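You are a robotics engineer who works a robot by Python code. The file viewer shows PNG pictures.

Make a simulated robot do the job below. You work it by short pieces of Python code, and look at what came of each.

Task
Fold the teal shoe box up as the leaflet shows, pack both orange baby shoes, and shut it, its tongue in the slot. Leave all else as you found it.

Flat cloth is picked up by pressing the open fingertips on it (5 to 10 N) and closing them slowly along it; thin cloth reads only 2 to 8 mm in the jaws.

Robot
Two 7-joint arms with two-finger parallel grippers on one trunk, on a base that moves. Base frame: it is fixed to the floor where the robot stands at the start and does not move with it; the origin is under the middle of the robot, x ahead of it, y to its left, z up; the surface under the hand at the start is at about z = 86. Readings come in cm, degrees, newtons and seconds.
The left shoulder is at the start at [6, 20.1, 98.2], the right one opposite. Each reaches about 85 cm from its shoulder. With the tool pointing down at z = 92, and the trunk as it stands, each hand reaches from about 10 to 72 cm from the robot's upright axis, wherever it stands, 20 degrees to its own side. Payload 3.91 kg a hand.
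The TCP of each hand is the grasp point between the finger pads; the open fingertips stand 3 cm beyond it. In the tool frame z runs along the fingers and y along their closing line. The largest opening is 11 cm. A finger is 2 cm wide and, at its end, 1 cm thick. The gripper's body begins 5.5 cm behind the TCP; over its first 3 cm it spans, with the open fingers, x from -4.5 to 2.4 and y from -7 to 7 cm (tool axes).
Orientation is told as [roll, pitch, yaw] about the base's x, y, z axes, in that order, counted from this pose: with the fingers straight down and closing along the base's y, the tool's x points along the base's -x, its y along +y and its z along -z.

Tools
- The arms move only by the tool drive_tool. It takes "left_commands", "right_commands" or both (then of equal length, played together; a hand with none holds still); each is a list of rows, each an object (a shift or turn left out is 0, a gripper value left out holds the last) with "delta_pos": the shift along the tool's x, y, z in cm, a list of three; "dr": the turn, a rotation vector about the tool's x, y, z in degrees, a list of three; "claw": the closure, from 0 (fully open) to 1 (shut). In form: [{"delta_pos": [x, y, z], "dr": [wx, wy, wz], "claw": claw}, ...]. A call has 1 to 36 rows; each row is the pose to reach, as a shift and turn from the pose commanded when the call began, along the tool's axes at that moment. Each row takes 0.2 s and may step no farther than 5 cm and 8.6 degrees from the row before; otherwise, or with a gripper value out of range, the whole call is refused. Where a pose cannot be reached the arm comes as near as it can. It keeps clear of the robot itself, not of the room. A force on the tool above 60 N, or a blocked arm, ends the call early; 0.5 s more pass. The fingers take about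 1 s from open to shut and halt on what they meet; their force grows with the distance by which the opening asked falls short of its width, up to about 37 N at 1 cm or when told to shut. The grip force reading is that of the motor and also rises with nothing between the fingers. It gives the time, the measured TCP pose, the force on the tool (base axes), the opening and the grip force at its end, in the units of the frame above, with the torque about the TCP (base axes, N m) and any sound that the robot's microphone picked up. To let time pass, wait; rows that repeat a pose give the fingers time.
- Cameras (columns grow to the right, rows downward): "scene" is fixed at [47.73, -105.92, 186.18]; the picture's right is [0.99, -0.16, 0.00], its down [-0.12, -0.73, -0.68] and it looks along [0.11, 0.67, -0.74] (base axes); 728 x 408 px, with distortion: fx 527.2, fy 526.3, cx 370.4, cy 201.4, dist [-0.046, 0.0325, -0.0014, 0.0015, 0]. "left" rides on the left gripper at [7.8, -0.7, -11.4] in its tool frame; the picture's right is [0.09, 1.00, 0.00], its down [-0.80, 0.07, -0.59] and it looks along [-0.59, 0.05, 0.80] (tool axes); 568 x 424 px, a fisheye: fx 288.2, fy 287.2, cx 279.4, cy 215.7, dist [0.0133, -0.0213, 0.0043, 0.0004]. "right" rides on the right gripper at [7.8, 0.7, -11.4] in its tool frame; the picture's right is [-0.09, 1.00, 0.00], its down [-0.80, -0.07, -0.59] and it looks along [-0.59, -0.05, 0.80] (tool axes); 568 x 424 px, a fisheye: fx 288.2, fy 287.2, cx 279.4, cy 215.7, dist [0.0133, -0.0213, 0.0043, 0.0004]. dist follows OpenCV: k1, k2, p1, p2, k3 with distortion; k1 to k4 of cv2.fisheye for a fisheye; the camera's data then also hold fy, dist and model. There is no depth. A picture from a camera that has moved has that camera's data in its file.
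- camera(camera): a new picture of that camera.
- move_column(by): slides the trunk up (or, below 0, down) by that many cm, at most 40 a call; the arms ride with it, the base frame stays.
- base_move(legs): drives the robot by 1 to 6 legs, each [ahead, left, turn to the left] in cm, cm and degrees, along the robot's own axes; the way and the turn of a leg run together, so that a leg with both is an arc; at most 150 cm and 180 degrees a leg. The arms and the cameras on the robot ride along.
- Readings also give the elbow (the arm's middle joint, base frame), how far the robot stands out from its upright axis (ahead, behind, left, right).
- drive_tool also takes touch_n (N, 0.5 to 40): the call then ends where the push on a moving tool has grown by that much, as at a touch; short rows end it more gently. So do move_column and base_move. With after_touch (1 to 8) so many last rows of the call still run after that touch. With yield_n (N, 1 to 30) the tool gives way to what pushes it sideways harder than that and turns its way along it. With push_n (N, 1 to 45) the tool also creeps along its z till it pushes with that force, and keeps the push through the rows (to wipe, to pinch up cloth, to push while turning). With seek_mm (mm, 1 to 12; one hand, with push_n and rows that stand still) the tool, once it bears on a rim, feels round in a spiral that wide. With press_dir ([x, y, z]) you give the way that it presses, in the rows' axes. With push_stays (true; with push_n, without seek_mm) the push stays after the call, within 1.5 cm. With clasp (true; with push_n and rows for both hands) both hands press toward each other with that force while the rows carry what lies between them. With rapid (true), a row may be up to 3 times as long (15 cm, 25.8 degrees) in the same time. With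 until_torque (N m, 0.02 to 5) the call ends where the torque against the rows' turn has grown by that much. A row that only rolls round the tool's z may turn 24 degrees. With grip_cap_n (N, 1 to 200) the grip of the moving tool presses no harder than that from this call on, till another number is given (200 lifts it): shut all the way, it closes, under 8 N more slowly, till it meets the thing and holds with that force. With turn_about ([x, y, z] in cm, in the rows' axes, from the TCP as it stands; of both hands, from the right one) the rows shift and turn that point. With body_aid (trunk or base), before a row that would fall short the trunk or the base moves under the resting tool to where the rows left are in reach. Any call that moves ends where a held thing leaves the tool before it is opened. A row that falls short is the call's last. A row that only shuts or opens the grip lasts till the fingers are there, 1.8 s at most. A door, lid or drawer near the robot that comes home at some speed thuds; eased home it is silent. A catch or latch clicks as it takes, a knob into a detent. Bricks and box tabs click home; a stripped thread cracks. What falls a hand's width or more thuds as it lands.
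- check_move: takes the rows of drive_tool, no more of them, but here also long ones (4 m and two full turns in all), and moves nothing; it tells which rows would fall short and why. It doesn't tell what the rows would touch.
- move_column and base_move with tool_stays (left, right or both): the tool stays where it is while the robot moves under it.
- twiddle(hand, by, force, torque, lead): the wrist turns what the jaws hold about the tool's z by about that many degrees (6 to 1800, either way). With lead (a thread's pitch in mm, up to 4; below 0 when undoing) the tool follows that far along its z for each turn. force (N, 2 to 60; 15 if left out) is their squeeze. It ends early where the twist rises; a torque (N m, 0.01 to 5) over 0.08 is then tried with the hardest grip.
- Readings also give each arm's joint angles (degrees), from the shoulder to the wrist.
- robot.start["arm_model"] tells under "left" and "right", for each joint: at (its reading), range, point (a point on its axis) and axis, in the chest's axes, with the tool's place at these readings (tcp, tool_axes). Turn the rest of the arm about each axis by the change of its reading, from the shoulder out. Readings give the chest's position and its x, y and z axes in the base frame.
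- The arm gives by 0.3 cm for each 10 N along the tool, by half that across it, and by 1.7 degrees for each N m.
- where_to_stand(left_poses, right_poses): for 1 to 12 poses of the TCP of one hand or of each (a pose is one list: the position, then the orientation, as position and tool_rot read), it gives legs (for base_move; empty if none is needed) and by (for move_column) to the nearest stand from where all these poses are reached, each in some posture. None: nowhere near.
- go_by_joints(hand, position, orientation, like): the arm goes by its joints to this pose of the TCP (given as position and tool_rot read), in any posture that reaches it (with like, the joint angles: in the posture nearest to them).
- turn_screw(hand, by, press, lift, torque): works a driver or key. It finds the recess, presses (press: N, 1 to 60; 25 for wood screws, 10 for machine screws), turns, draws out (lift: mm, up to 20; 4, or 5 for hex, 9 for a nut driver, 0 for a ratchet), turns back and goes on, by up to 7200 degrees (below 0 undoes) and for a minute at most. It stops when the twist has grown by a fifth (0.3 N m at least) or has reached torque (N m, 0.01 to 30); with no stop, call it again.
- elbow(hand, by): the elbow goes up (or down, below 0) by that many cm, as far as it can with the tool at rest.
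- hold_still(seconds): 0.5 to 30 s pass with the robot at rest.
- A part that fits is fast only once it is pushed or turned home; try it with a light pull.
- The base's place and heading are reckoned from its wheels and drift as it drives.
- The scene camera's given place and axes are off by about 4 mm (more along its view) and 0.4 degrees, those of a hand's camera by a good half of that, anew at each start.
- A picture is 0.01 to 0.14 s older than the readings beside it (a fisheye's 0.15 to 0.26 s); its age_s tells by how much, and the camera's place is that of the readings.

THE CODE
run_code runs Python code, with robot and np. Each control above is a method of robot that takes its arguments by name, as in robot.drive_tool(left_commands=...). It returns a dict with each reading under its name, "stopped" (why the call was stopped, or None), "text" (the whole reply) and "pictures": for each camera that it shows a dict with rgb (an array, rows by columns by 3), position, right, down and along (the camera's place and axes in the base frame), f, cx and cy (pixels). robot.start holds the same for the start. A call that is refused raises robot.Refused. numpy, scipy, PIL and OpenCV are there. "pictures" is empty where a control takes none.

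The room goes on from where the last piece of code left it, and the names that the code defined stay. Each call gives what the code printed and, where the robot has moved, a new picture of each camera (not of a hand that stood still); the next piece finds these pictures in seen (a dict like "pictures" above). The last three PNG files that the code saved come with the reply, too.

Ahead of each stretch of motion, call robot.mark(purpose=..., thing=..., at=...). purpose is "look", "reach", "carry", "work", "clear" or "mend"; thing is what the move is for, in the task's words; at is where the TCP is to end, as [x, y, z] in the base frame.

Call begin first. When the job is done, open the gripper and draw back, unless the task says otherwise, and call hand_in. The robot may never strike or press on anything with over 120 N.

Request:
begin()

```text
The code runs in /workdir/runs/start0.
time_s: 0.0
left_position: [44.78, 17.34, 103.3]
left_tool_rot: [0.0, 0.1, 0.0]
left_wrist_force: [0.2, -0.4, 0.0]
left_moment: [-0.01, 0.01, 0.05]
left_grip_width: 11.01
left_grip_force: 0.1
left_joint angles: [-15.6, 18.0, 1.5, 88.5, -19.9, 80.2, 21.6]
left_elbow: [16.06, 28.38, 129.31]
right_position: [36.32, -10.01, 103.5]
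right_tool_rot: [0.0, 0.1, 0.0]
right_wrist_force: [-0.4, -0.1, -0.3]
right_moment: [-0.03, -0.02, -0.01]
right_grip_width: 10.97
right_grip_force: 0.1
right_joint angles: [-26.9, 11.5, 5.2, 101.8, -18.3, 78.4, 37.6]
right_elbow: [11.9, -28.48, 130.2]
trunk travel left (down, up): [-42.6, 16.4]
robot x, y, heading: [0.16, 0.04, 0.0]
stands out: [49.7, 28.7, 35.6, 35.9]
chest position: [0.19, 0.08, 98.22]
chest axes: [[1.0, 0.0, -0.0015], [0.0, 1.0, -0.0001], [0.0015, 0.0001, 1.0]]
at 0 s; pictures: scene, right, left
```

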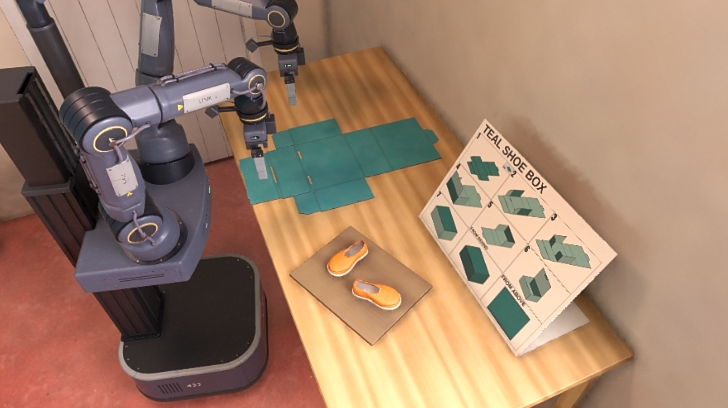

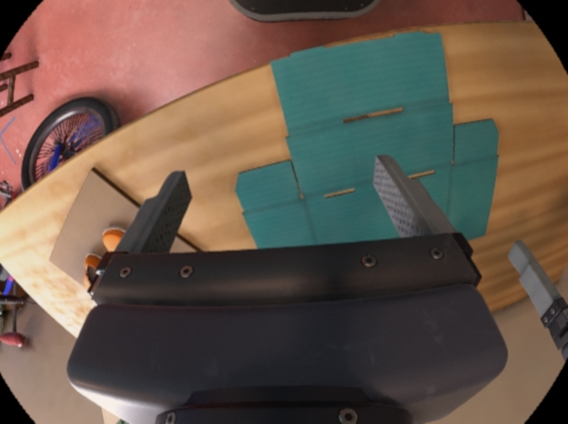

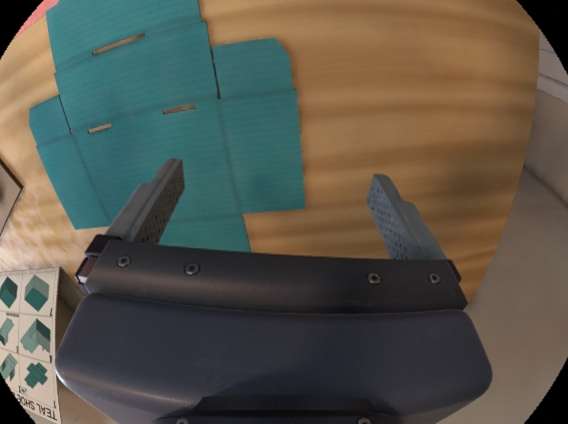

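```python
import cv2, numpy as np
from PIL import Image
print(robot.start.keys())
P=robot.start['pictures']
for k,v in P.items():
    print(k,{a:(b if a!='rgb' else b.shape) for a,b in v.items()})
def up(img,box,s,name):
    x0,y0,x1,y1=box
    c=img[y0:y1,x0:x1]
    c=cv2.resize(c,None,fx=s,fy=s,interpolation=cv2.INTER_CUBIC)
    Image.fromarray(c).save(name)
sc=P['scene']['rgb']
up(sc,(410,110,630,365),5,'a.png')
up(sc,(230,100,450,230),6,'b.png')
print(robot.start['arm_model'])
```

```text
dict_keys(['stopped', 'text', 'time_s', 'left_position', 'left_tool_rot', 'left_wrist_force', 'left_moment', 'left_grip_width', 'left_grip_force', 'left_joint angles', 'left_elbow', 'right_position', 'right_tool_rot', 'right_wrist_force', 'right_moment', 'right_grip_width', 'right_grip_force', 'right_joint angles', 'right_elbow', 'trunk travel left (down, up)', 'robot x, y, heading', 'stands out', 'chest position', 'chest axes', 'pictures', 'arm_model'])
scene {'position': array([  47.73, -105.92,  186.18]), 'right': array([ 0.9877, -0.1565,  0.    ]), 'down': array([-0.1154, -0.7285, -0.6752]), 'along': array([ 0.1057,  0.6669, -0.7376]), 'f': 527.2, 'cx': 370.4, 'cy': 201.4, 'fy': 526.3, 'dist': array([-0.046 ,  0.0325, -0.0014,  0.0015,  0.    ]), 'model': 'radial', 'age_s': 0.102, 'rgb': (408, 728, 3)}
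right {'position': array([ 28.78,  -9.19, 114.76]), 'right': array([ 8.840e-02,  9.961e-01, -5.000e-04]), 'down': array([ 0.8022, -0.0709,  0.5928]), 'along': array([ 0.5904, -0.0528, -0.8053]), 'f': 288.2, 'cx': 279.4, 'cy': 215.7, 'fy': 287.2, 'dist': array([ 0.0133, -0.0213,  0.0043,  0.0004]), 'model': 'fisheye', 'age_s': 0.179, 'rgb': (424, 568, 3)}
left {'position': array([ 37.05,  16.68, 114.88]), 'right': array([-0.0891,  0.996 ,  0.0017]), 'down': array([0.8012, 0.0706, 0.5942]), 'along': array([ 0.5917,  0.0543, -0.8043]), 'f': 288.2, 'cx': 279.4, 'cy': 215.7, 'fy': 287.2, 'dist': array([ 0.0133, -0.0213,  0.0043,  0.0004]), 'model': 'fisheye', 'age_s': 0.185, 'rgb': (424, 568, 3)}
{'left': {'at': [-15.6, 18.0, 1.45, 88.47, -19.9, 80.2, 21.57], 'range': [[-129.0, 129.0], [-84.0, 118.0], [-147.0, 147.0], [2.0, 152.0], [-164.0, 164.0], [-115.0, 115.0], [-172.0, 172.0]], 'point': [[5.88, 14.61, -15.09], [5.85, 20.13, 0.03], [8.86, 22.64, 9.39], [15.87, 28.51, 31.21], [25.02, 24.89, 29.53], [44.47, 17.21, 25.96], [44.49, 17.21, 18.96]], 'axis': [[-0.0014, 0.3428, 0.9394], [0.2693, 0.9048, -0.3298], [-0.2963, -0.248, -0.9224], [0.2925, 0.8958, -0.3348], [-0.9168, 0.3622, 0.1682], [0.3676, 0.93, 0.0009], [-0.0023, 0.0, 1.0]], 'slides': [False, False, False, False, False, False, False], 'tcp': [44.52, 17.21, 5.46], 'tool_axes': [[-1.0, -0.0001, -0.0023], [-0.0001, 1.0, 0.0], [0.0023, 0.0, -1.0]]}, 'right': {'at': [-26.91, 11.46, 5.17, 101.78, -18.31, 78.38, 37.61], 'range': [[-129.0, 129.0], [-84.0, 118.0], [-147.0, 147.0], [2.0, 152.0], [-164.0, 164.0], [-115.0, 115.0], [-172.0, 172.0]], 'point': [[5.88, -14.63, -15.09], [5.85, -20.15, 0.03], [7.63, -22.7, 9.68], [11.79, -28.66, 32.2], [19.54, -22.69, 30.2], [36.01, -10.01, 25.97], [36.03, -10.01, 18.97]], 'axis': [[0.0014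, 0.343, -0.9393], [-0.453, 0.8376, 0.3052], [0.1757, -0.2517, 0.9517], [-0.5299, 0.7906, 0.3069], [0.7763, 0.5979, -0.1997], [-0.6103, 0.7922, -0.001], [0.0019, 0.0002, -1.0]], 'slides': [False, False, False, False, False, False, False], 'tcp': [36.05, -10.0, 5.47], 'tool_axes': [[-1.0, -0.0001, -0.0019], [-0.0001, 1.0, 0.0002], [0.0019, 0.0002, -1.0]]}}
at 0 s; pictures: a.png, b.png
```

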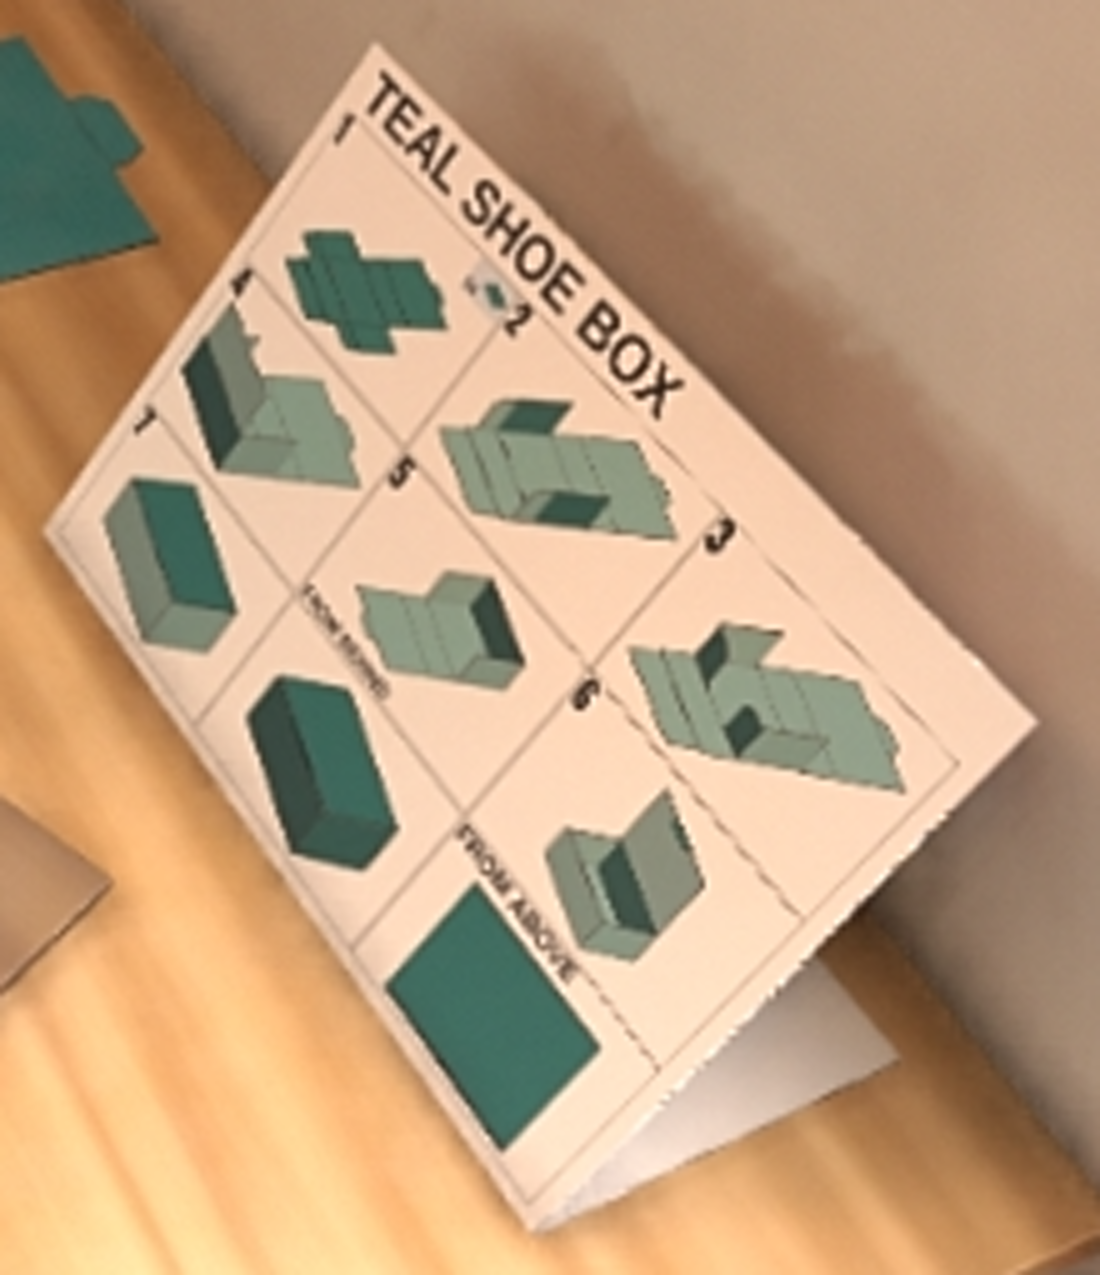

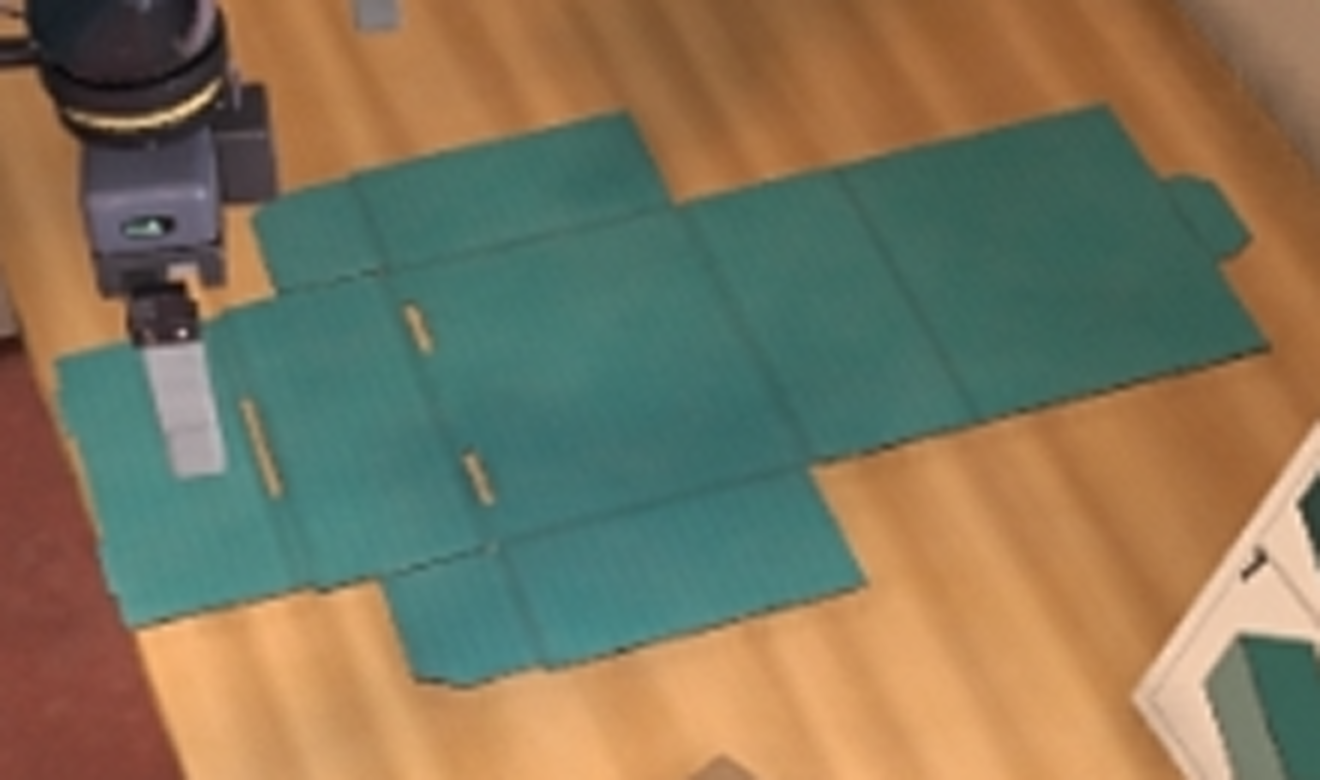

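```python
def proj(cam,X):
    X=np.asarray(X,float); sh=X.shape[:-1]; X=X.reshape(-1,3)-cam['position']
    x=X@cam['right']; y=X@cam['down']; z=X@cam['along']
    d=cam['dist']
    if cam['model']=='fisheye':
        r=np.hypot(x,y); th=np.arctan2(r,z)
        td=th*(1+d[0]*th**2+d[1]*th**4+d[2]*th**6+d[3]*th**8)
        s=td/np.maximum(r,1e-9); u=x*s; v=y*s
    else:
        a=x/z;b=y/z;r2=a*a+b*b
        k=1+d[0]*r2+d[1]*r2**2+d[4]*r2**3
        u=a*k+2*d[2]*a*b+d[3]*(r2+2*a*a); v=b*k+d[2]*(r2+2*b*b)+2*d[3]*a*b
    return np.stack([cam['f']*u+cam['cx'],cam['fy']*v+cam['cy']],-1).reshape(sh+(2,))
def ray(cam,uv):
    u=(uv[0]-cam['cx'])/cam['f']; v=(uv[1]-cam['cy'])/cam['fy']; d=cam['dist']
    if cam['model']=='fisheye':
        td=np.hypot(u,v); th=td
        for i in range(30): th=td/(1+d[0]*th**2+d[1]*th**4+d[2]*th**6+d[3]*th**8)
        s=np.sin(th)/max(td,1e-9); x,y,z=u*s,v*s,np.cos(th)
    else:
        a,b=u,v
        for i in range(30):
            r2=a*a+b*b;k=1+d[0]*r2+d[1]*r2**2+d[4]*r2**3
            a=(u-2*d[2]*a*b-d[3]*(r2+2*a*a))/k; b=(v-d[2]*(r2+2*b*b)-2*d[3]*a*b)/k
        x,y,z=a,b,1
    r=x*cam['right']+y*cam['down']+z*cam['along']
    return r/np.linalg.norm(r)
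def hit(cam,uv,z):
    r=ray(cam,uv); return cam['position']+r*(z-cam['position'][2])/r[2]
def tri(obs):
    A=np.zeros((3,3));b=np.zeros(3)
    for cam,uv in obs:
        r=ray(cam,uv);M=np.eye(3)-np.outer(r,r);A+=M;b+=M@cam['position']
    X=np.linalg.solve(A,b)
    return X,[np.round(proj(c,X)-uv,1) for c,uv in obs]
def topview(cam,z,xr,yr,s=20,name=None,grid=5):
    # picture: columns = x, rows = -y
    xs=np.arange(xr[0],xr[1],1/s); ys=np.arange(yr[1],yr[0],-1/s)
    X,Y=np.meshgrid(xs,ys); uv=proj(cam,np.stack([X,Y,np.full_like(X,z)],-1)).astype(np.float32)
    im=cv2.remap(cam['rgb'],uv[...,0],uv[...,1],cv2.INTER_CUBIC)
    im=np.ascontiguousarray(im)
    if grid:
        for x in range(int(np.ceil(xr[0]/grid))*grid,int(xr[1]),grid):
            for y in range(int(np.ceil(yr[0]/grid))*grid,int(yr[1]),grid):
                cv2.drawMarker(im,(int((x-xr[0])*s),int((yr[1]-y)*s)),(255,255,255),cv2.MARKER_CROSS,6,1)
            cv2.putText(im,str(x),(int((x-xr[0])*s)-8,12),0,0.45,(255,255,255),1)
        for y in range(int(np.ceil(yr[0]/grid))*grid,int(yr[1]),grid):
            cv2.putText(im,str(y),(0,int((yr[1]-y)*s)+4),0,0.45,(255,255,255),1)
    if name: Image.fromarray(im).save(name)
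    return im
def avgcam(n,k=8):
    L=[robot.camera(camera=n)['pictures'][n] for i in range(k)]
    c=dict(L[-1]); c['rgb']=np.mean([l['rgb'].astype(float) for l in L],0).round().astype(np.uint8); return c
C0={n:avgcam(n) for n in ['scene','left','right']}
for n,f in zip(C0,'abc'): topview(C0[n],86.1,(20,90),(-22,24),18,f+'.png')
```

```text
at 0 s; pictures: a.png, b.png, c.png
```

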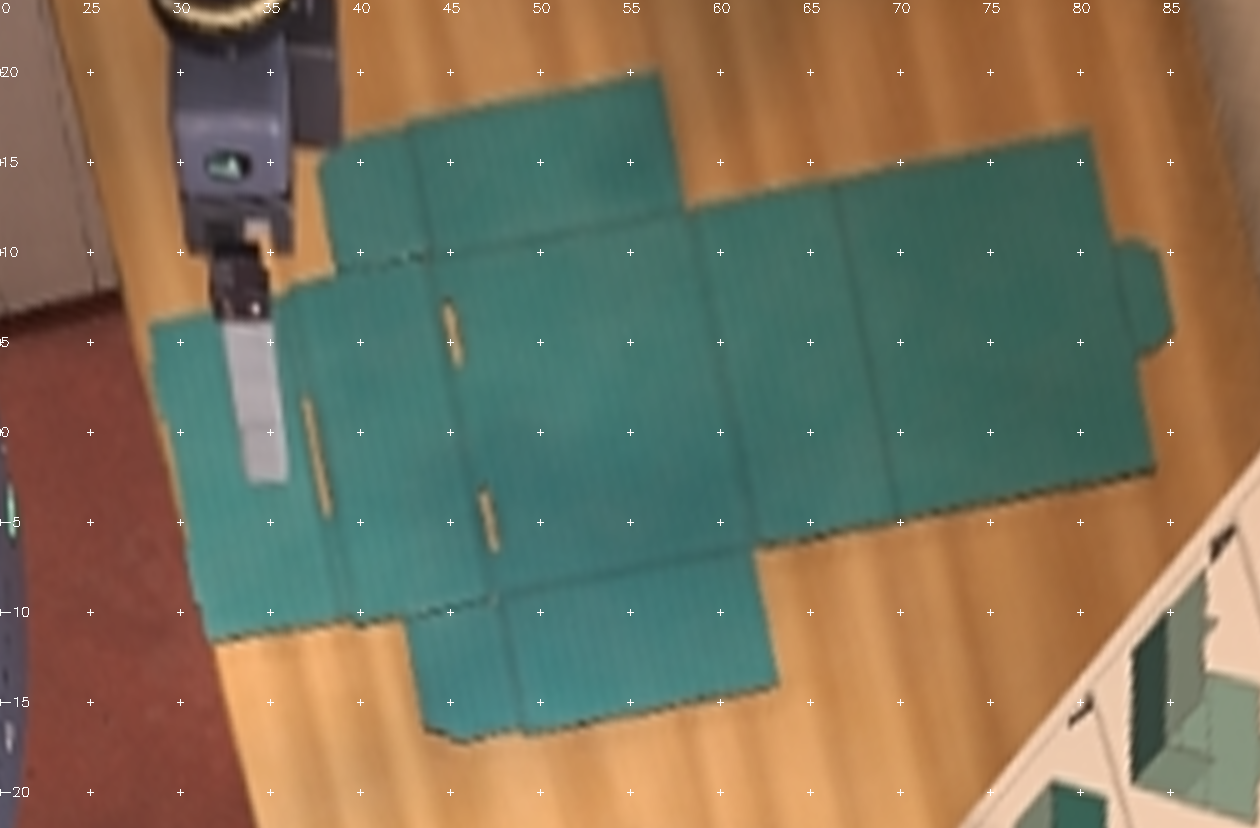

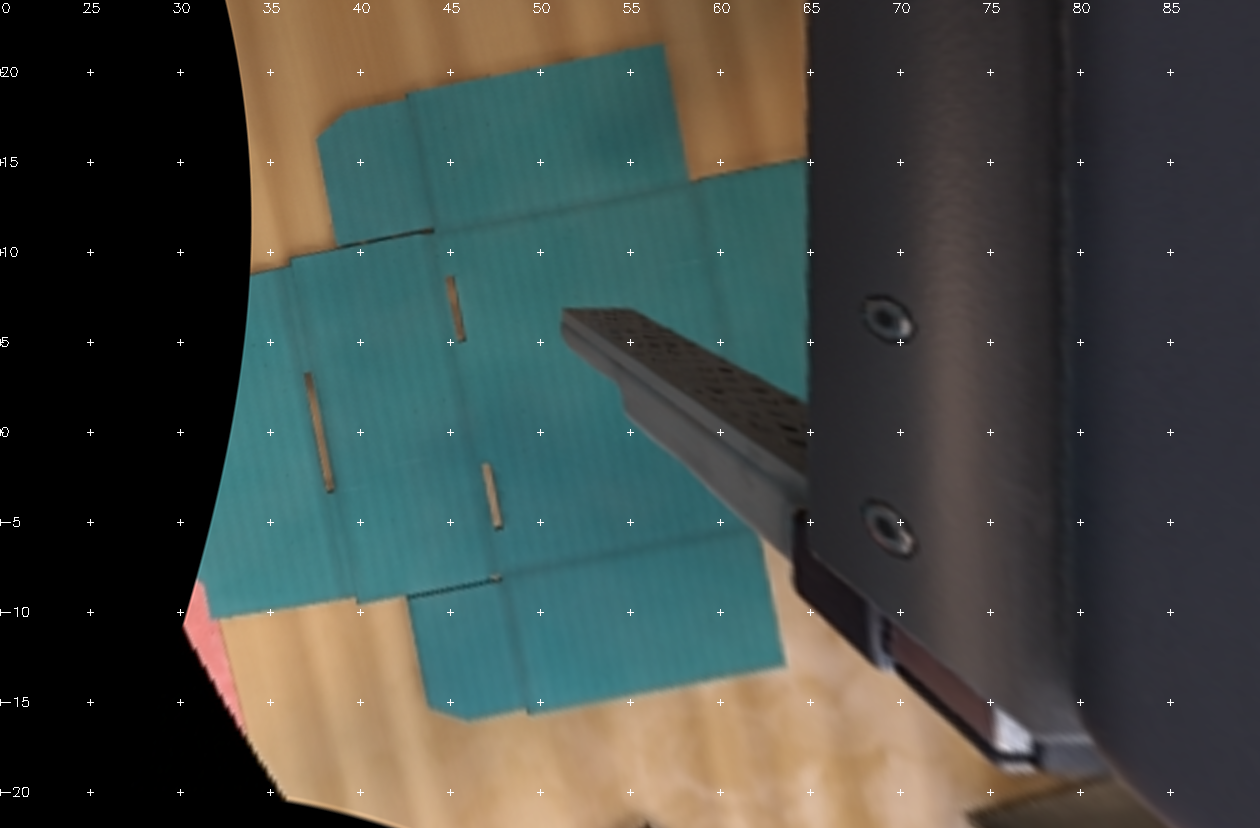

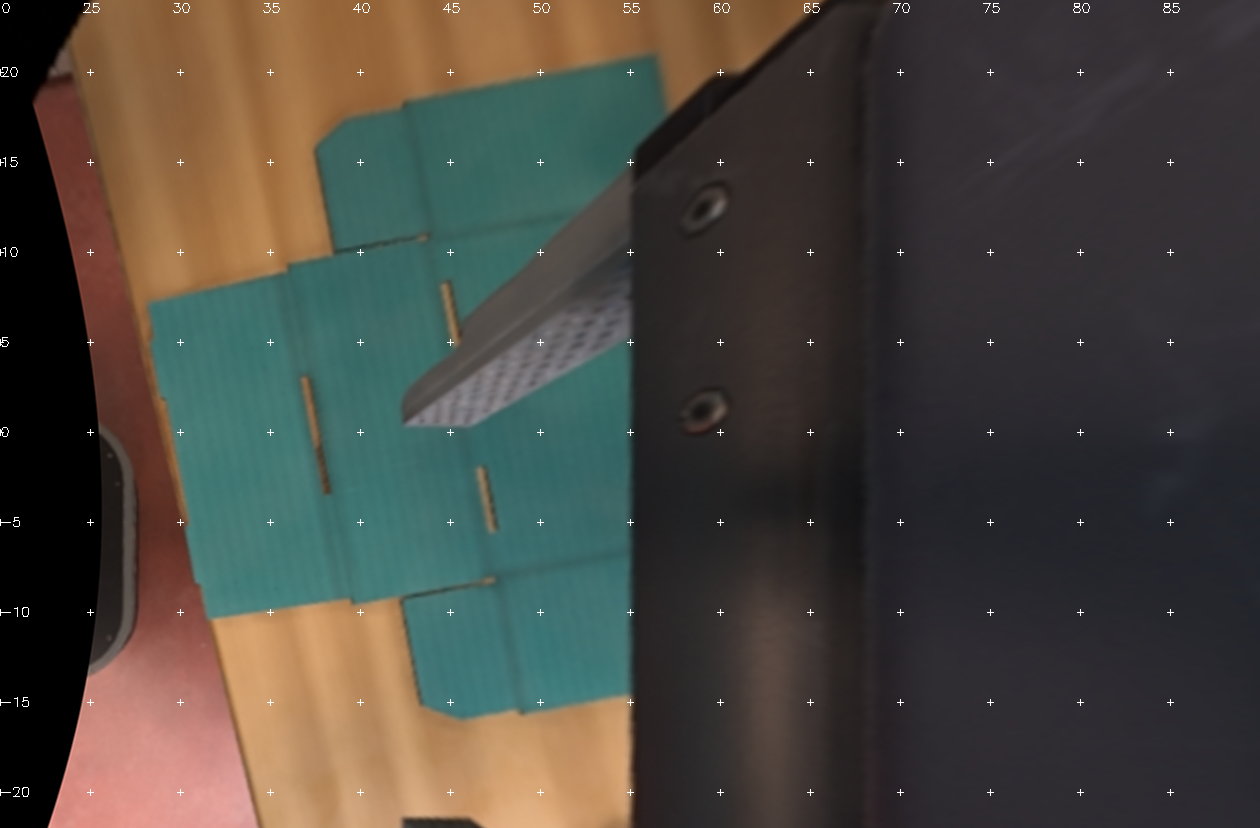

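```python
sc=C0['scene']['rgb']
src=np.float32([[410+375/5,110+42/5],[410+1040/5,110+720/5],[410+535/5,110+1232/5],[410+44/5,110+530/5]])-0.4
W,H=1300,1100
M=cv2.getPerspectiveTransform(src,np.float32([[0,0],[W,0],[W,H],[0,H]]))
im=cv2.warpPerspective(sc,M,(W,H),flags=cv2.INTER_LANCZOS4)
Image.fromarray(im).save('a.png')
topview(C0['scene'],86,(10,120),(-80,55),8,'b.png',grid=10)
up(np.ascontiguousarray(C0['left']['rgb'][::-1,::-1]),(568-80,0,568,170),7,'c.png')
```

```text
at 0 s; pictures: a.png, b.png, c.png
```

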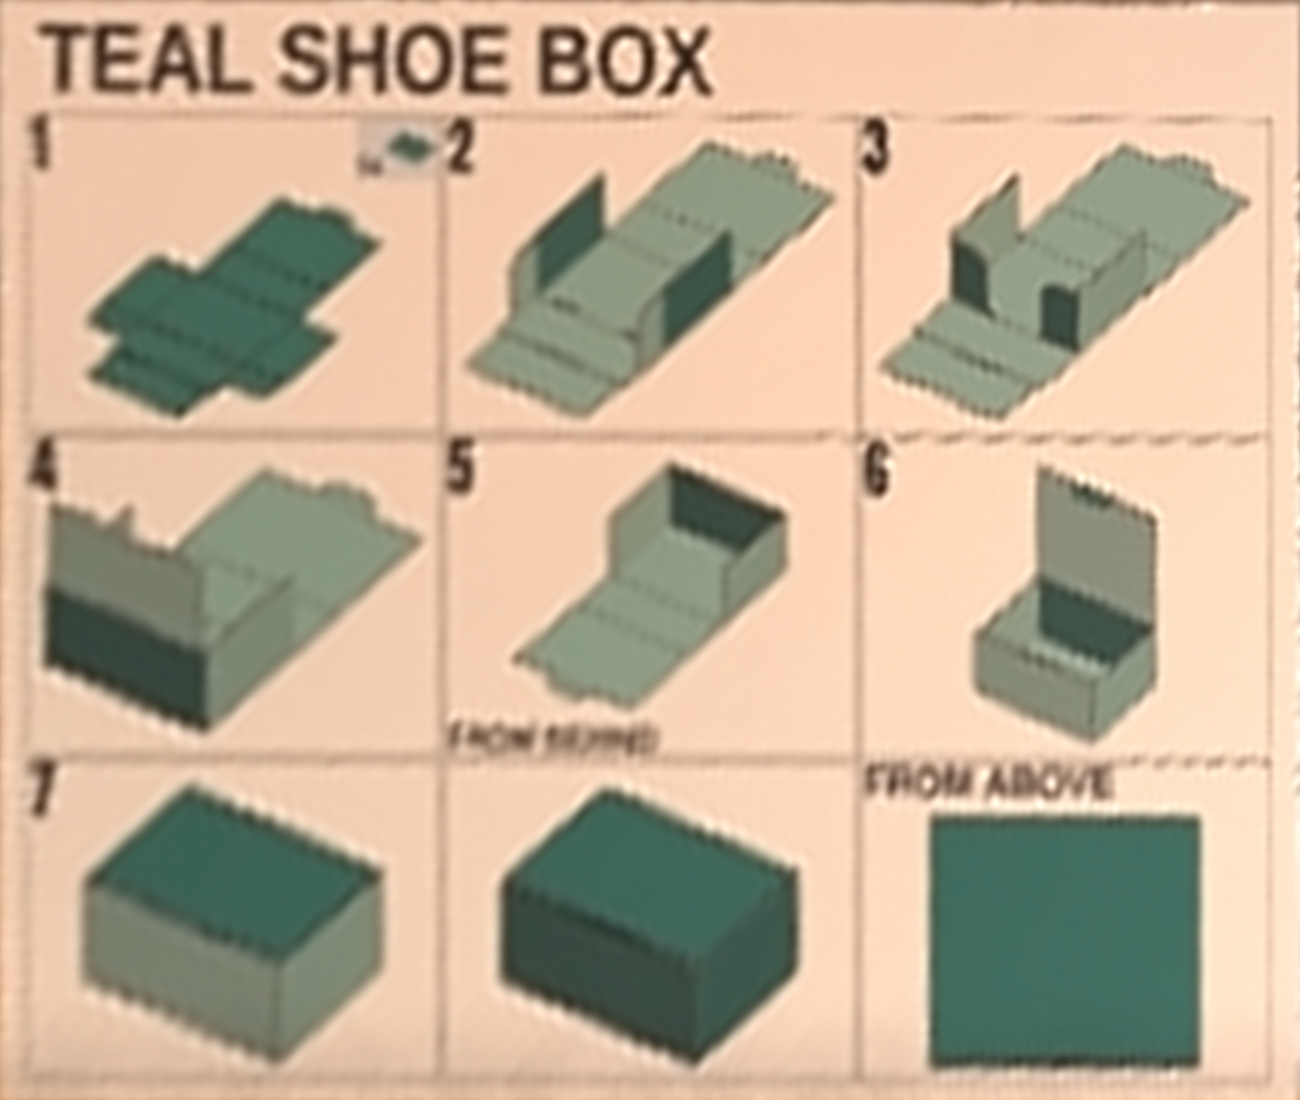

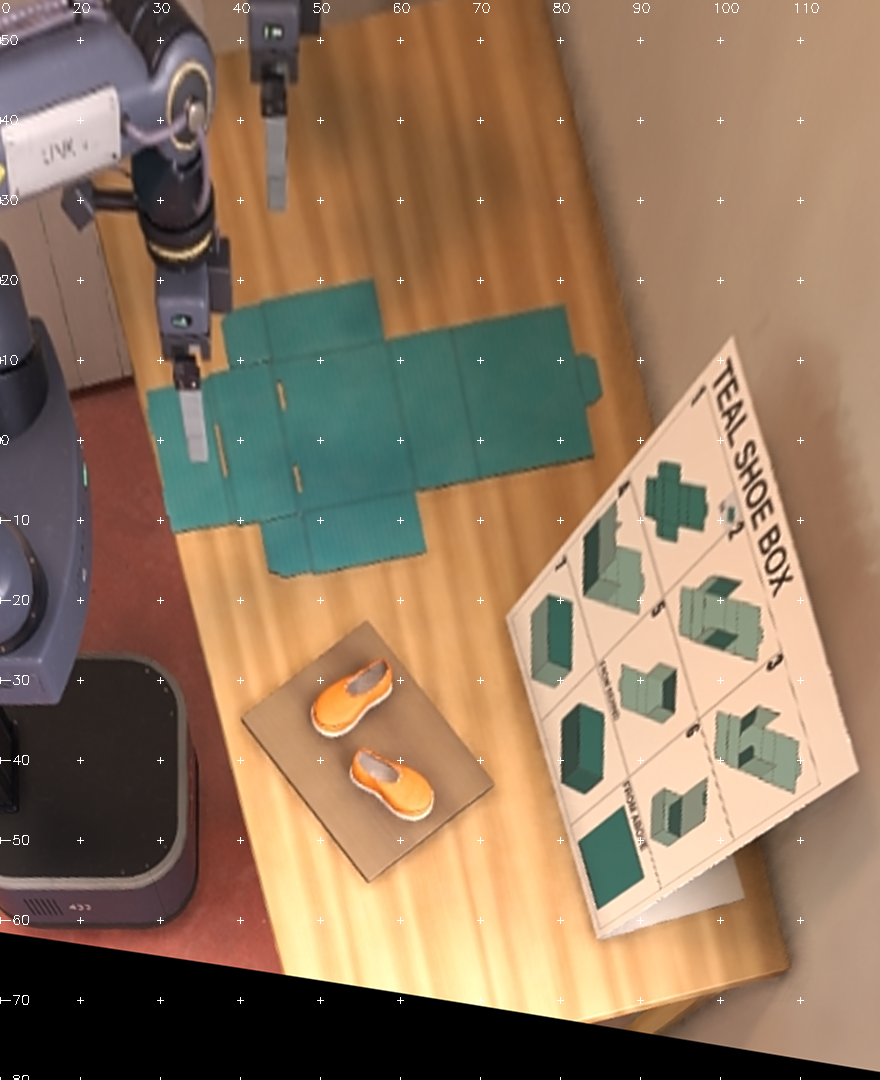

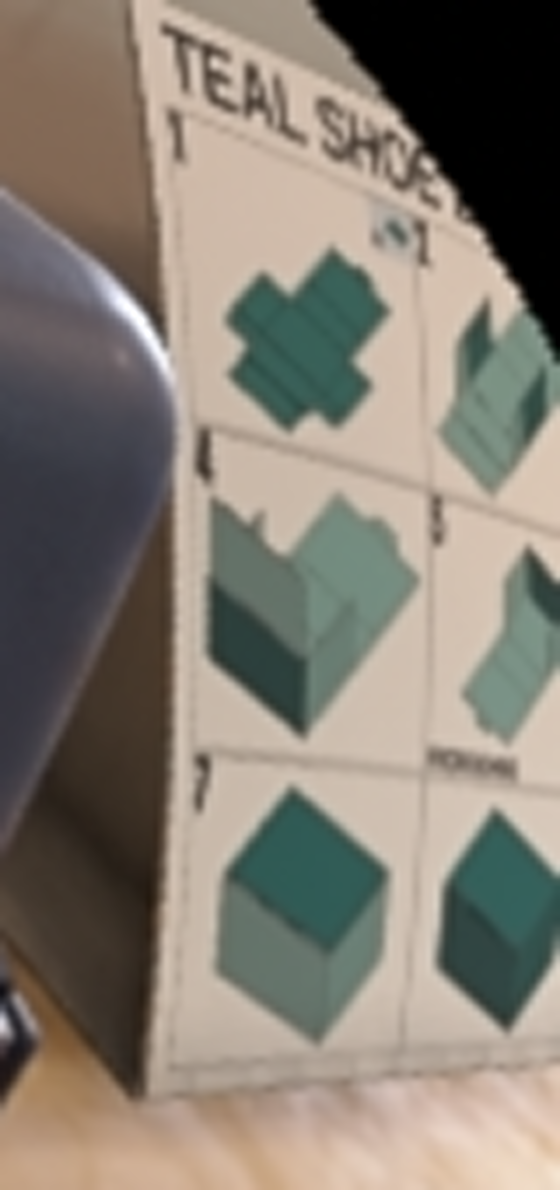

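```python
up(C0['left']['rgb'],(10,0,330,260),4,'a.png')
up(C0['right']['rgb'],(220,10,568,330),4,'b.png')
up(C0['scene']['rgb'],(190,0,330,190),7,'c.png')
```

```text
at 0 s; pictures: a.png, b.png, c.png
```

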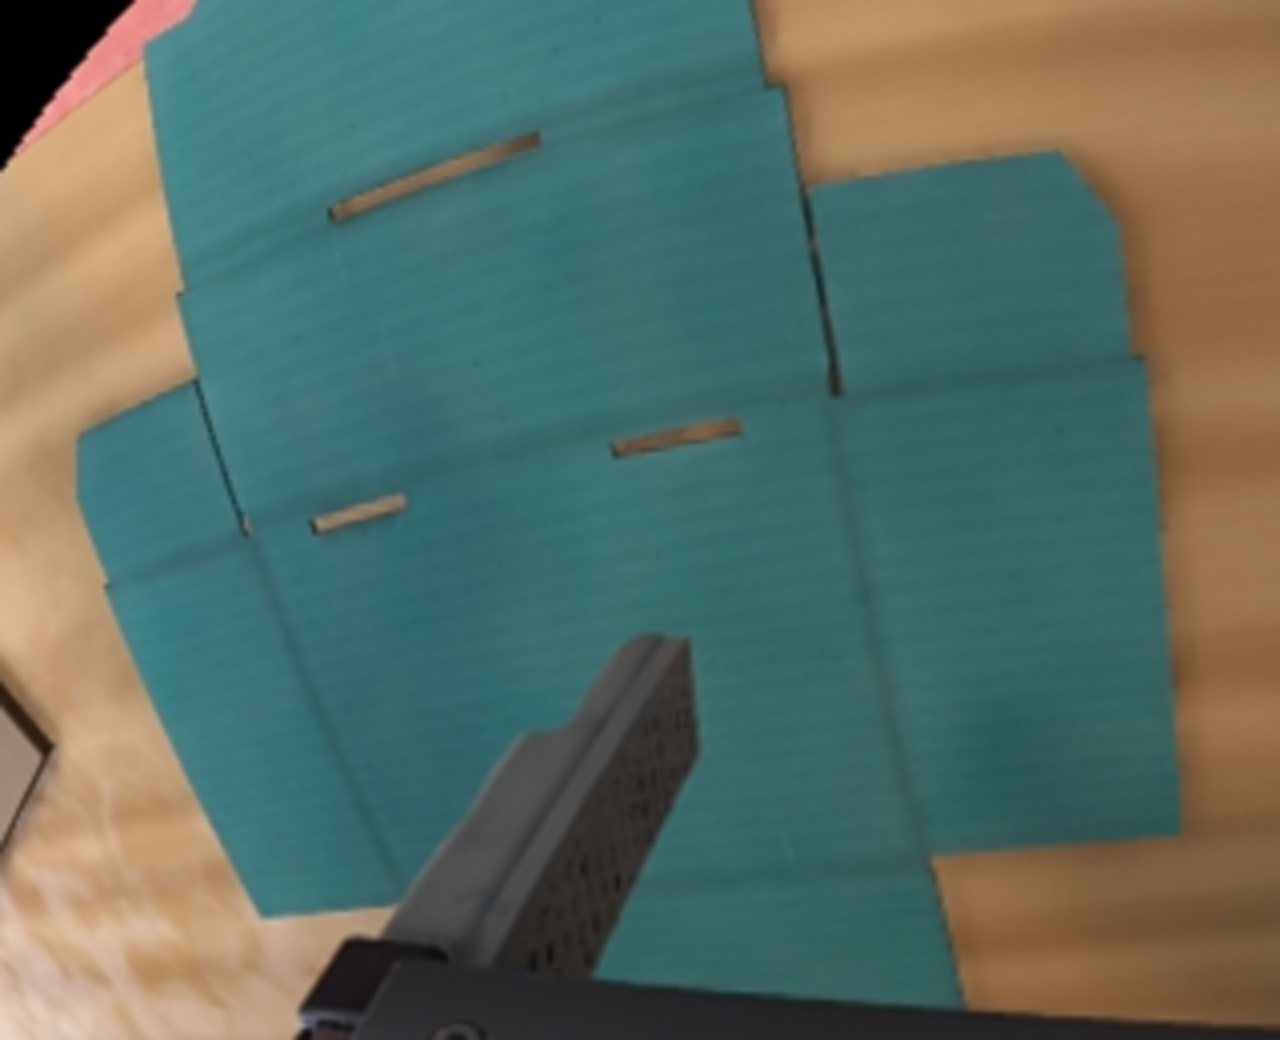

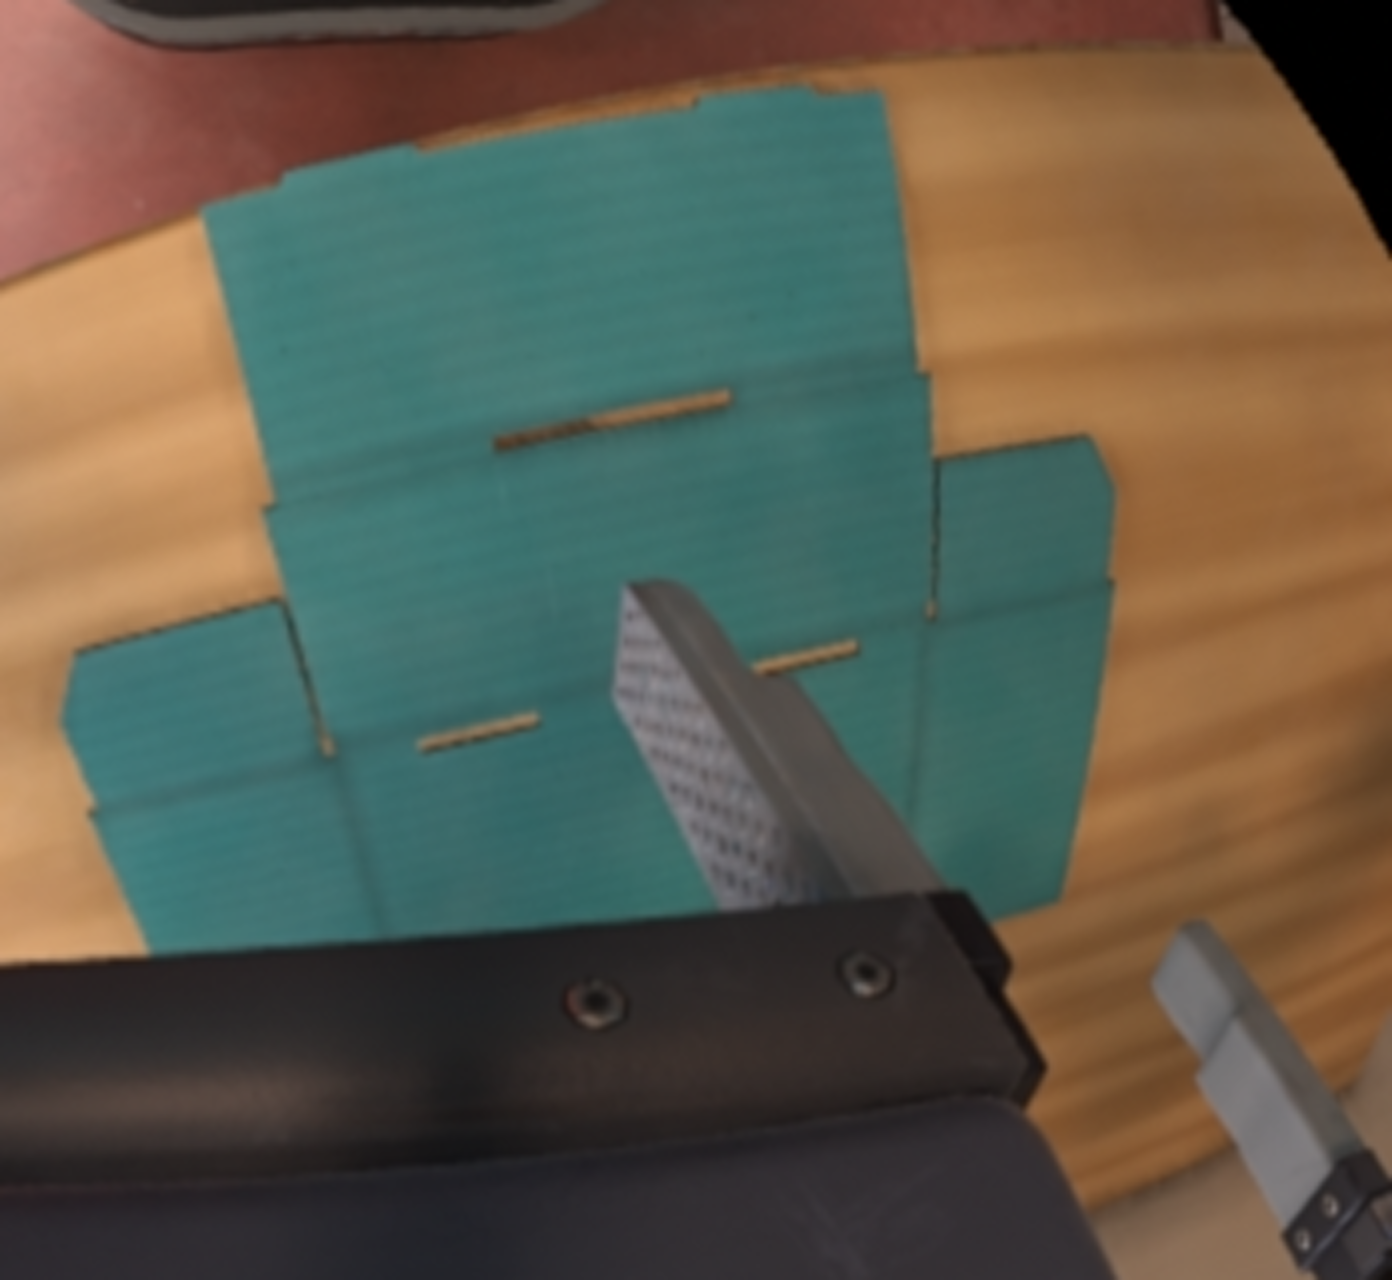

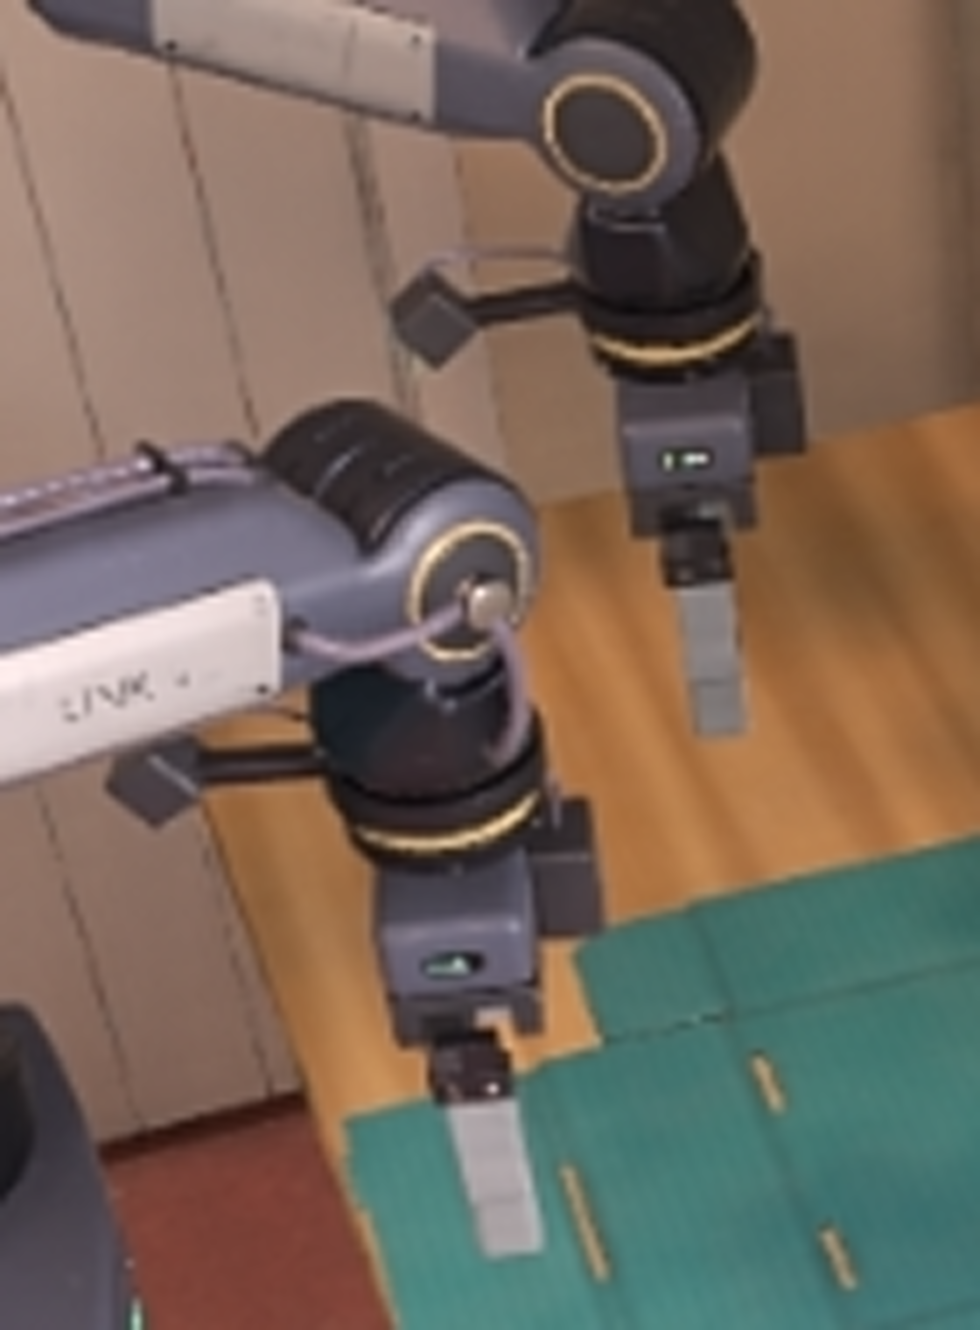

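```python
from scipy.optimize import least_squares
from scipy.spatial.transform import Rotation as Rot, Slerp
def o(X,Y,x0,y0,s): return np.array([x0+(X+.5)/s-.5,y0+(Y+.5)/s-.5])
obsL={('iw',-1):(144,45),('fw',-1):(178,295),('fw',1):(785,87),('slot',-1):(331,214),('slot',1):(539,138),('so',-1):(312,527),('si',-1):(405,499),('si',1):(613,451),('so',1):(740,425),('wf',1):(1143,355),('wr',1):(1182,834),('wf',-1):(105,586),('wr',-1):(263,918),('wi',1):(931,856),('e1',1):(1060,150),('e2',1):(1118,220),('e0',1):(808,187),('e1',-1):(78,437),('e2',-1):(77,497),('e0',-1):(194,380)}
obsR={('iw',-1):(201,208),('iw',1):(884,93),('fw',-1):(263,509),('fw',1):(929,373),('slot',-1):(495,445),('slot',1):(731,397),('so',-1):(419,747),('si',-1):(539,718),('so',1):(857,647),('wf',1):(1114,579),('wr',1):(1061,902),('wf',-1):(89,812),('e1',1):(1088,435),('e2',1):(1115,490),('e0',1):(938,460),('e1',-1):(76,654),('e2',-1):(61,722),('e0',-1):(280,600),('to',-1):(283,175),('ti',-1):(412,144),('ti',1):(698,97),('to',1):(815,85)}
obsS={('iw',-1):(131,628),('iw',1):(56,358),('slot',-1):(279,497),('slot',1):(246,399),('so',-1):(490,503),('si',-1):(470,452),('si',1):(428,351),('so',1):(409,305),('wr',1):(628,110),('wr',-1):(868,583),('wf',-1):(548,668),('lid',-1):(1270,348),('lid',1):(1106,102),('wi',-1):(810,464),('wi',1):(677,205),('t0',-1):(1222,262),('t0',1):(1162,180),('t1',-1):(1253,240),('t1',1):(1213,180),('bk',-1):(980,418),('bk',1):(838,168)}
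init={'iw':(-16.4,9),'fw':(-7.9,9.6),'slot':(-8.3,3.3),'so':(.6,7),'si':(.6,3.5),'wf':(.3,17.4),'wr':(14.6,17.4),'wi':(14.6,9.7),'e1':(-5,16),'e2':(-3,17.2),'e0':(-5,9.8),'to':(-16.7,6.8),'ti':(-16.7,3.6),'lid':(37.5,9.7),'t0':(37.5,3.1),'t1':(40,2),'bk':(23,9.7)}
keys=list(init)
def adj(cam,p):
    c=dict(cam); A=np.stack([cam['right'],cam['down'],cam['along']],1)
    B=A@Rot.from_rotvec(np.radians(p[3:6])).as_matrix()
    c['position']=cam['position']+A@p[:3]; c['right'],c['down'],c['along']=B.T; return c
R0=np.diag([-1.,1,-1])
def rpy2R(r): return Rot.from_euler('xyz',r,degrees=True).as_matrix()@R0
def R2rpy(R): return Rot.from_matrix(R@R0).as_euler('xyz',degrees=True)
st=robot.start
def toolpt(r,h,p): return np.array(r[h+'_position'])+rpy2R(r[h+'_tool_rot'])@np.array(p,float)
def res(p):
    ox,oy,a,z=p[:4]; ca,sa=np.cos(np.radians(a)),np.sin(np.radians(a))
    cams={n:adj(C0[n],p[4+6*i:10+6*i]) for i,n in enumerate(['left','right','scene'])}
    D=p[22:].reshape(-1,2); r=[]
    for n,ob,ar in [('left',obsL,(10,0,4)),('right',obsR,(220,10,4)),('scene',obsS,(230,100,6))]:
        for (k,s),uv in ob.items():
            u,v=D[keys.index(k)]; v*=s
            r+=list((proj(cams[n],[ox+ca*u-sa*v,oy+sa*u+ca*v,z])-o(*uv,*ar))/0.4)
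    r+=list(p[4:16]/np.tile([.2,.2,.2,.22,.22,.22],2)); r+=list(p[16:22]/np.array([.4,.4,.6,.4,.4,.4]))
    return np.array(r)
p0=np.r_[45.6,1.4,10.8,86.2,np.zeros(18),np.array([init[k] for k in keys]).ravel()]
s=least_squares(res,p0); p=s.x
np.set_printoptions(precision=2,suppress=True,linewidth=150)
print(p[:4],p[4:22].reshape(3,6),np.sqrt(np.mean(s.fun**2)))
print(np.sqrt(np.diag(np.linalg.inv(s.jac.T@s.jac)))[:4])
for k,d in zip(keys,p[22:].reshape(-1,2)): print(k,d)
CAL={n:p[4+6*i:10+6*i] for i,n in enumerate(['left','right','scene'])}
for n,y,ar in [('left',-5.5,(10,0,4)),('right',5.5,(220,10,4))]:
    for x in (1,-1):
        for c in (C0[n],adj(C0[n],CAL[n])):
            print(n,x,(proj(c,toolpt(st,n,[x,y,3]))+.5-ar[:2])*4-.5)
for x in (1,-1): print((proj(adj(C0['right'],CAL['right']),toolpt(st,'left',[x,-6.5,3]))+.5-(220,10))*4-.5)
```

```text
[-274.02  -60.24   10.96   85.91] [[ 0.03 -0.06  0.11  0.18 -0.01  0.25]
 [-0.05  0.06 -0.1   0.05  0.34 -0.04]
 [-0.05 -0.08  0.01  0.29 -0.04  0.09]] 0.620729630966545
[253301.47  49051.67      0.14      0.21]
iw [309.5    9.06]
fw [317.66   9.76]
slot [317.38   3.36]
so [326.15   7.13]
si [326.14   3.47]
wf [325.73  17.51]
wr [340.28  17.56]
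wi [340.31   9.74]
e1 [320.39  16.01]
e2 [322.34  17.21]
e0 [320.37   9.98]
to [309.2    6.97]
ti [309.19   3.71]
lid [363.22   9.79]
t0 [363.57   3.37]
t1 [365.78   2.39]
bk [348.69   9.55]
left 1 [693.97 609.39]
left 1 [688.58 617.03]
left -1 [704.37 730.42]
left -1 [699.85 738.67]
right 1 [619.14 568.63]
right 1 [613.32 567.29]
right -1 [608.75 692.56]
right -1 [602.86 690.47]
[1187.3   913.73]
[1155.28  978.5 ]
at 0 s; pictures: none, as the robot has not moved
```

```python
a=np.radians(p[2]); 
BOX={'o':np.array([p[0]+325.5*np.cos(a),p[1]+325.5*np.sin(a),85.9]),'a':p[2]}
print(BOX)
def Rz(d): return Rot.from_euler('z',d,degrees=True).as_matrix()
def Rx(d): return Rot.from_euler('x',d,degrees=True).as_matrix()
def Ry(d): return Rot.from_euler('y',d,degrees=True).as_matrix()
def B2W(q): return BOX['o']+np.asarray(q,float)@Rz(BOX['a']).T
def W2B(q): return (np.asarray(q,float)-BOX['o'])@Rz(BOX['a'])
def boxview(cam,h,ur,vr,s=25,name=None,grid=2):
    us=np.arange(ur[0],ur[1],1/s); vs=np.arange(vr[1],vr[0],-1/s)
    U,V=np.meshgrid(us,vs); uv=proj(cam,B2W(np.stack([U,V,np.full_like(U,h)],-1))).astype(np.float32)
    im=np.ascontiguousarray(cv2.remap(cam['rgb'],uv[...,0],uv[...,1],cv2.INTER_CUBIC))
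    if grid:
        for x in range(int(np.ceil(ur[0]/grid))*grid,int(ur[1])+1,grid):
            for y in range(int(np.ceil(vr[0]/grid))*grid,int(vr[1])+1,grid):
                cv2.drawMarker(im,(int((x-ur[0])*s),int((vr[1]-y)*s)),(255,255,255),cv2.MARKER_CROSS,4,1)
            cv2.putText(im,str(x),(int((x-ur[0])*s)-8,12),0,0.45,(255,255,255),1)
        for y in range(int(np.ceil(vr[0]/grid))*grid,int(vr[1])+1,grid):
            cv2.putText(im,str(y),(0,int((vr[1]-y)*s)+4),0,0.45,(255,255,255),1)
    if name: Image.fromarray(im).save(name)
    return im
from scipy.signal import find_peaks
from scipy.ndimage import gaussian_filter1d as g1
def creases(cam,ur,vr,axis):
    im=boxview(cam,0,ur,vr,50,grid=0)[...,1].astype(float)
    pr=im.mean(0) if axis=='u' else im.mean(1)[::-1]
    d=g1(pr,25)-g1(pr,5); pk,_=find_peaks(d,height=1.2)
    return [(round((ur if axis=='u' else vr)[0]+k/50,2),round(d[k],1)) for k in pk]
cL,cR,cS=[adj(C0[n],CAL[n]) for n in ['left','right','scene']]
print('L',creases(cL,(-10,19),(7.5,9),'u'))
print('R',creases(cR,(-12,6),(-8.8,-7.4),'u'))
print('L ear',creases(cL,(-3,5),(11,16),'u'),creases(cR,(-3,5),(-16,-11),'u'))
print('L v',creases(cL,(2,13),(6,14),'v'),creases(cL,(2,10),(-14,-6),'v'),creases(cR,(1.5,6),(-14,-6),'v'))
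print('S',creases(cS,(5,39.8),(-2,2),'u'))
boxview(cS,0,(10,43),(-12,12),35,'a.png')
```

```text
{'o': array([45.55,  1.64, 85.9 ]), 'a': np.float64(10.959636320120612)}
L [(np.float64(-8.48), np.float64(3.7)), (np.float64(-7.84), np.float64(2.9)), (np.float64(0.06), np.float64(4.0)), (np.float64(1.42), np.float64(1.3)), (np.float64(6.8), np.float64(1.3)), (np.float64(15.0), np.float64(3.8)), (np.float64(16.94), np.float64(1.4))]
R [(np.float64(-10.24), np.float64(1.4)), (np.float64(-8.5), np.float64(3.5)), (np.float64(-7.76), np.float64(3.4)), (np.float64(-4.96), np.float64(1.3)), (np.float64(0.0), np.float64(4.0))]
L ear [(np.float64(0.4), np.float64(5.0))] [(np.float64(0.36), np.float64(5.1))]
L v [(np.float64(9.46), np.float64(5.4))] [(np.float64(-9.82), np.float64(4.9))] [(np.float64(-9.78), np.float64(5.0))]
S [(np.float64(14.96), np.float64(3.3)), (np.float64(23.12), np.float64(4.7)), (np.float64(37.74), np.float64(3.9))]
at 0 s; pictures: a.png
```

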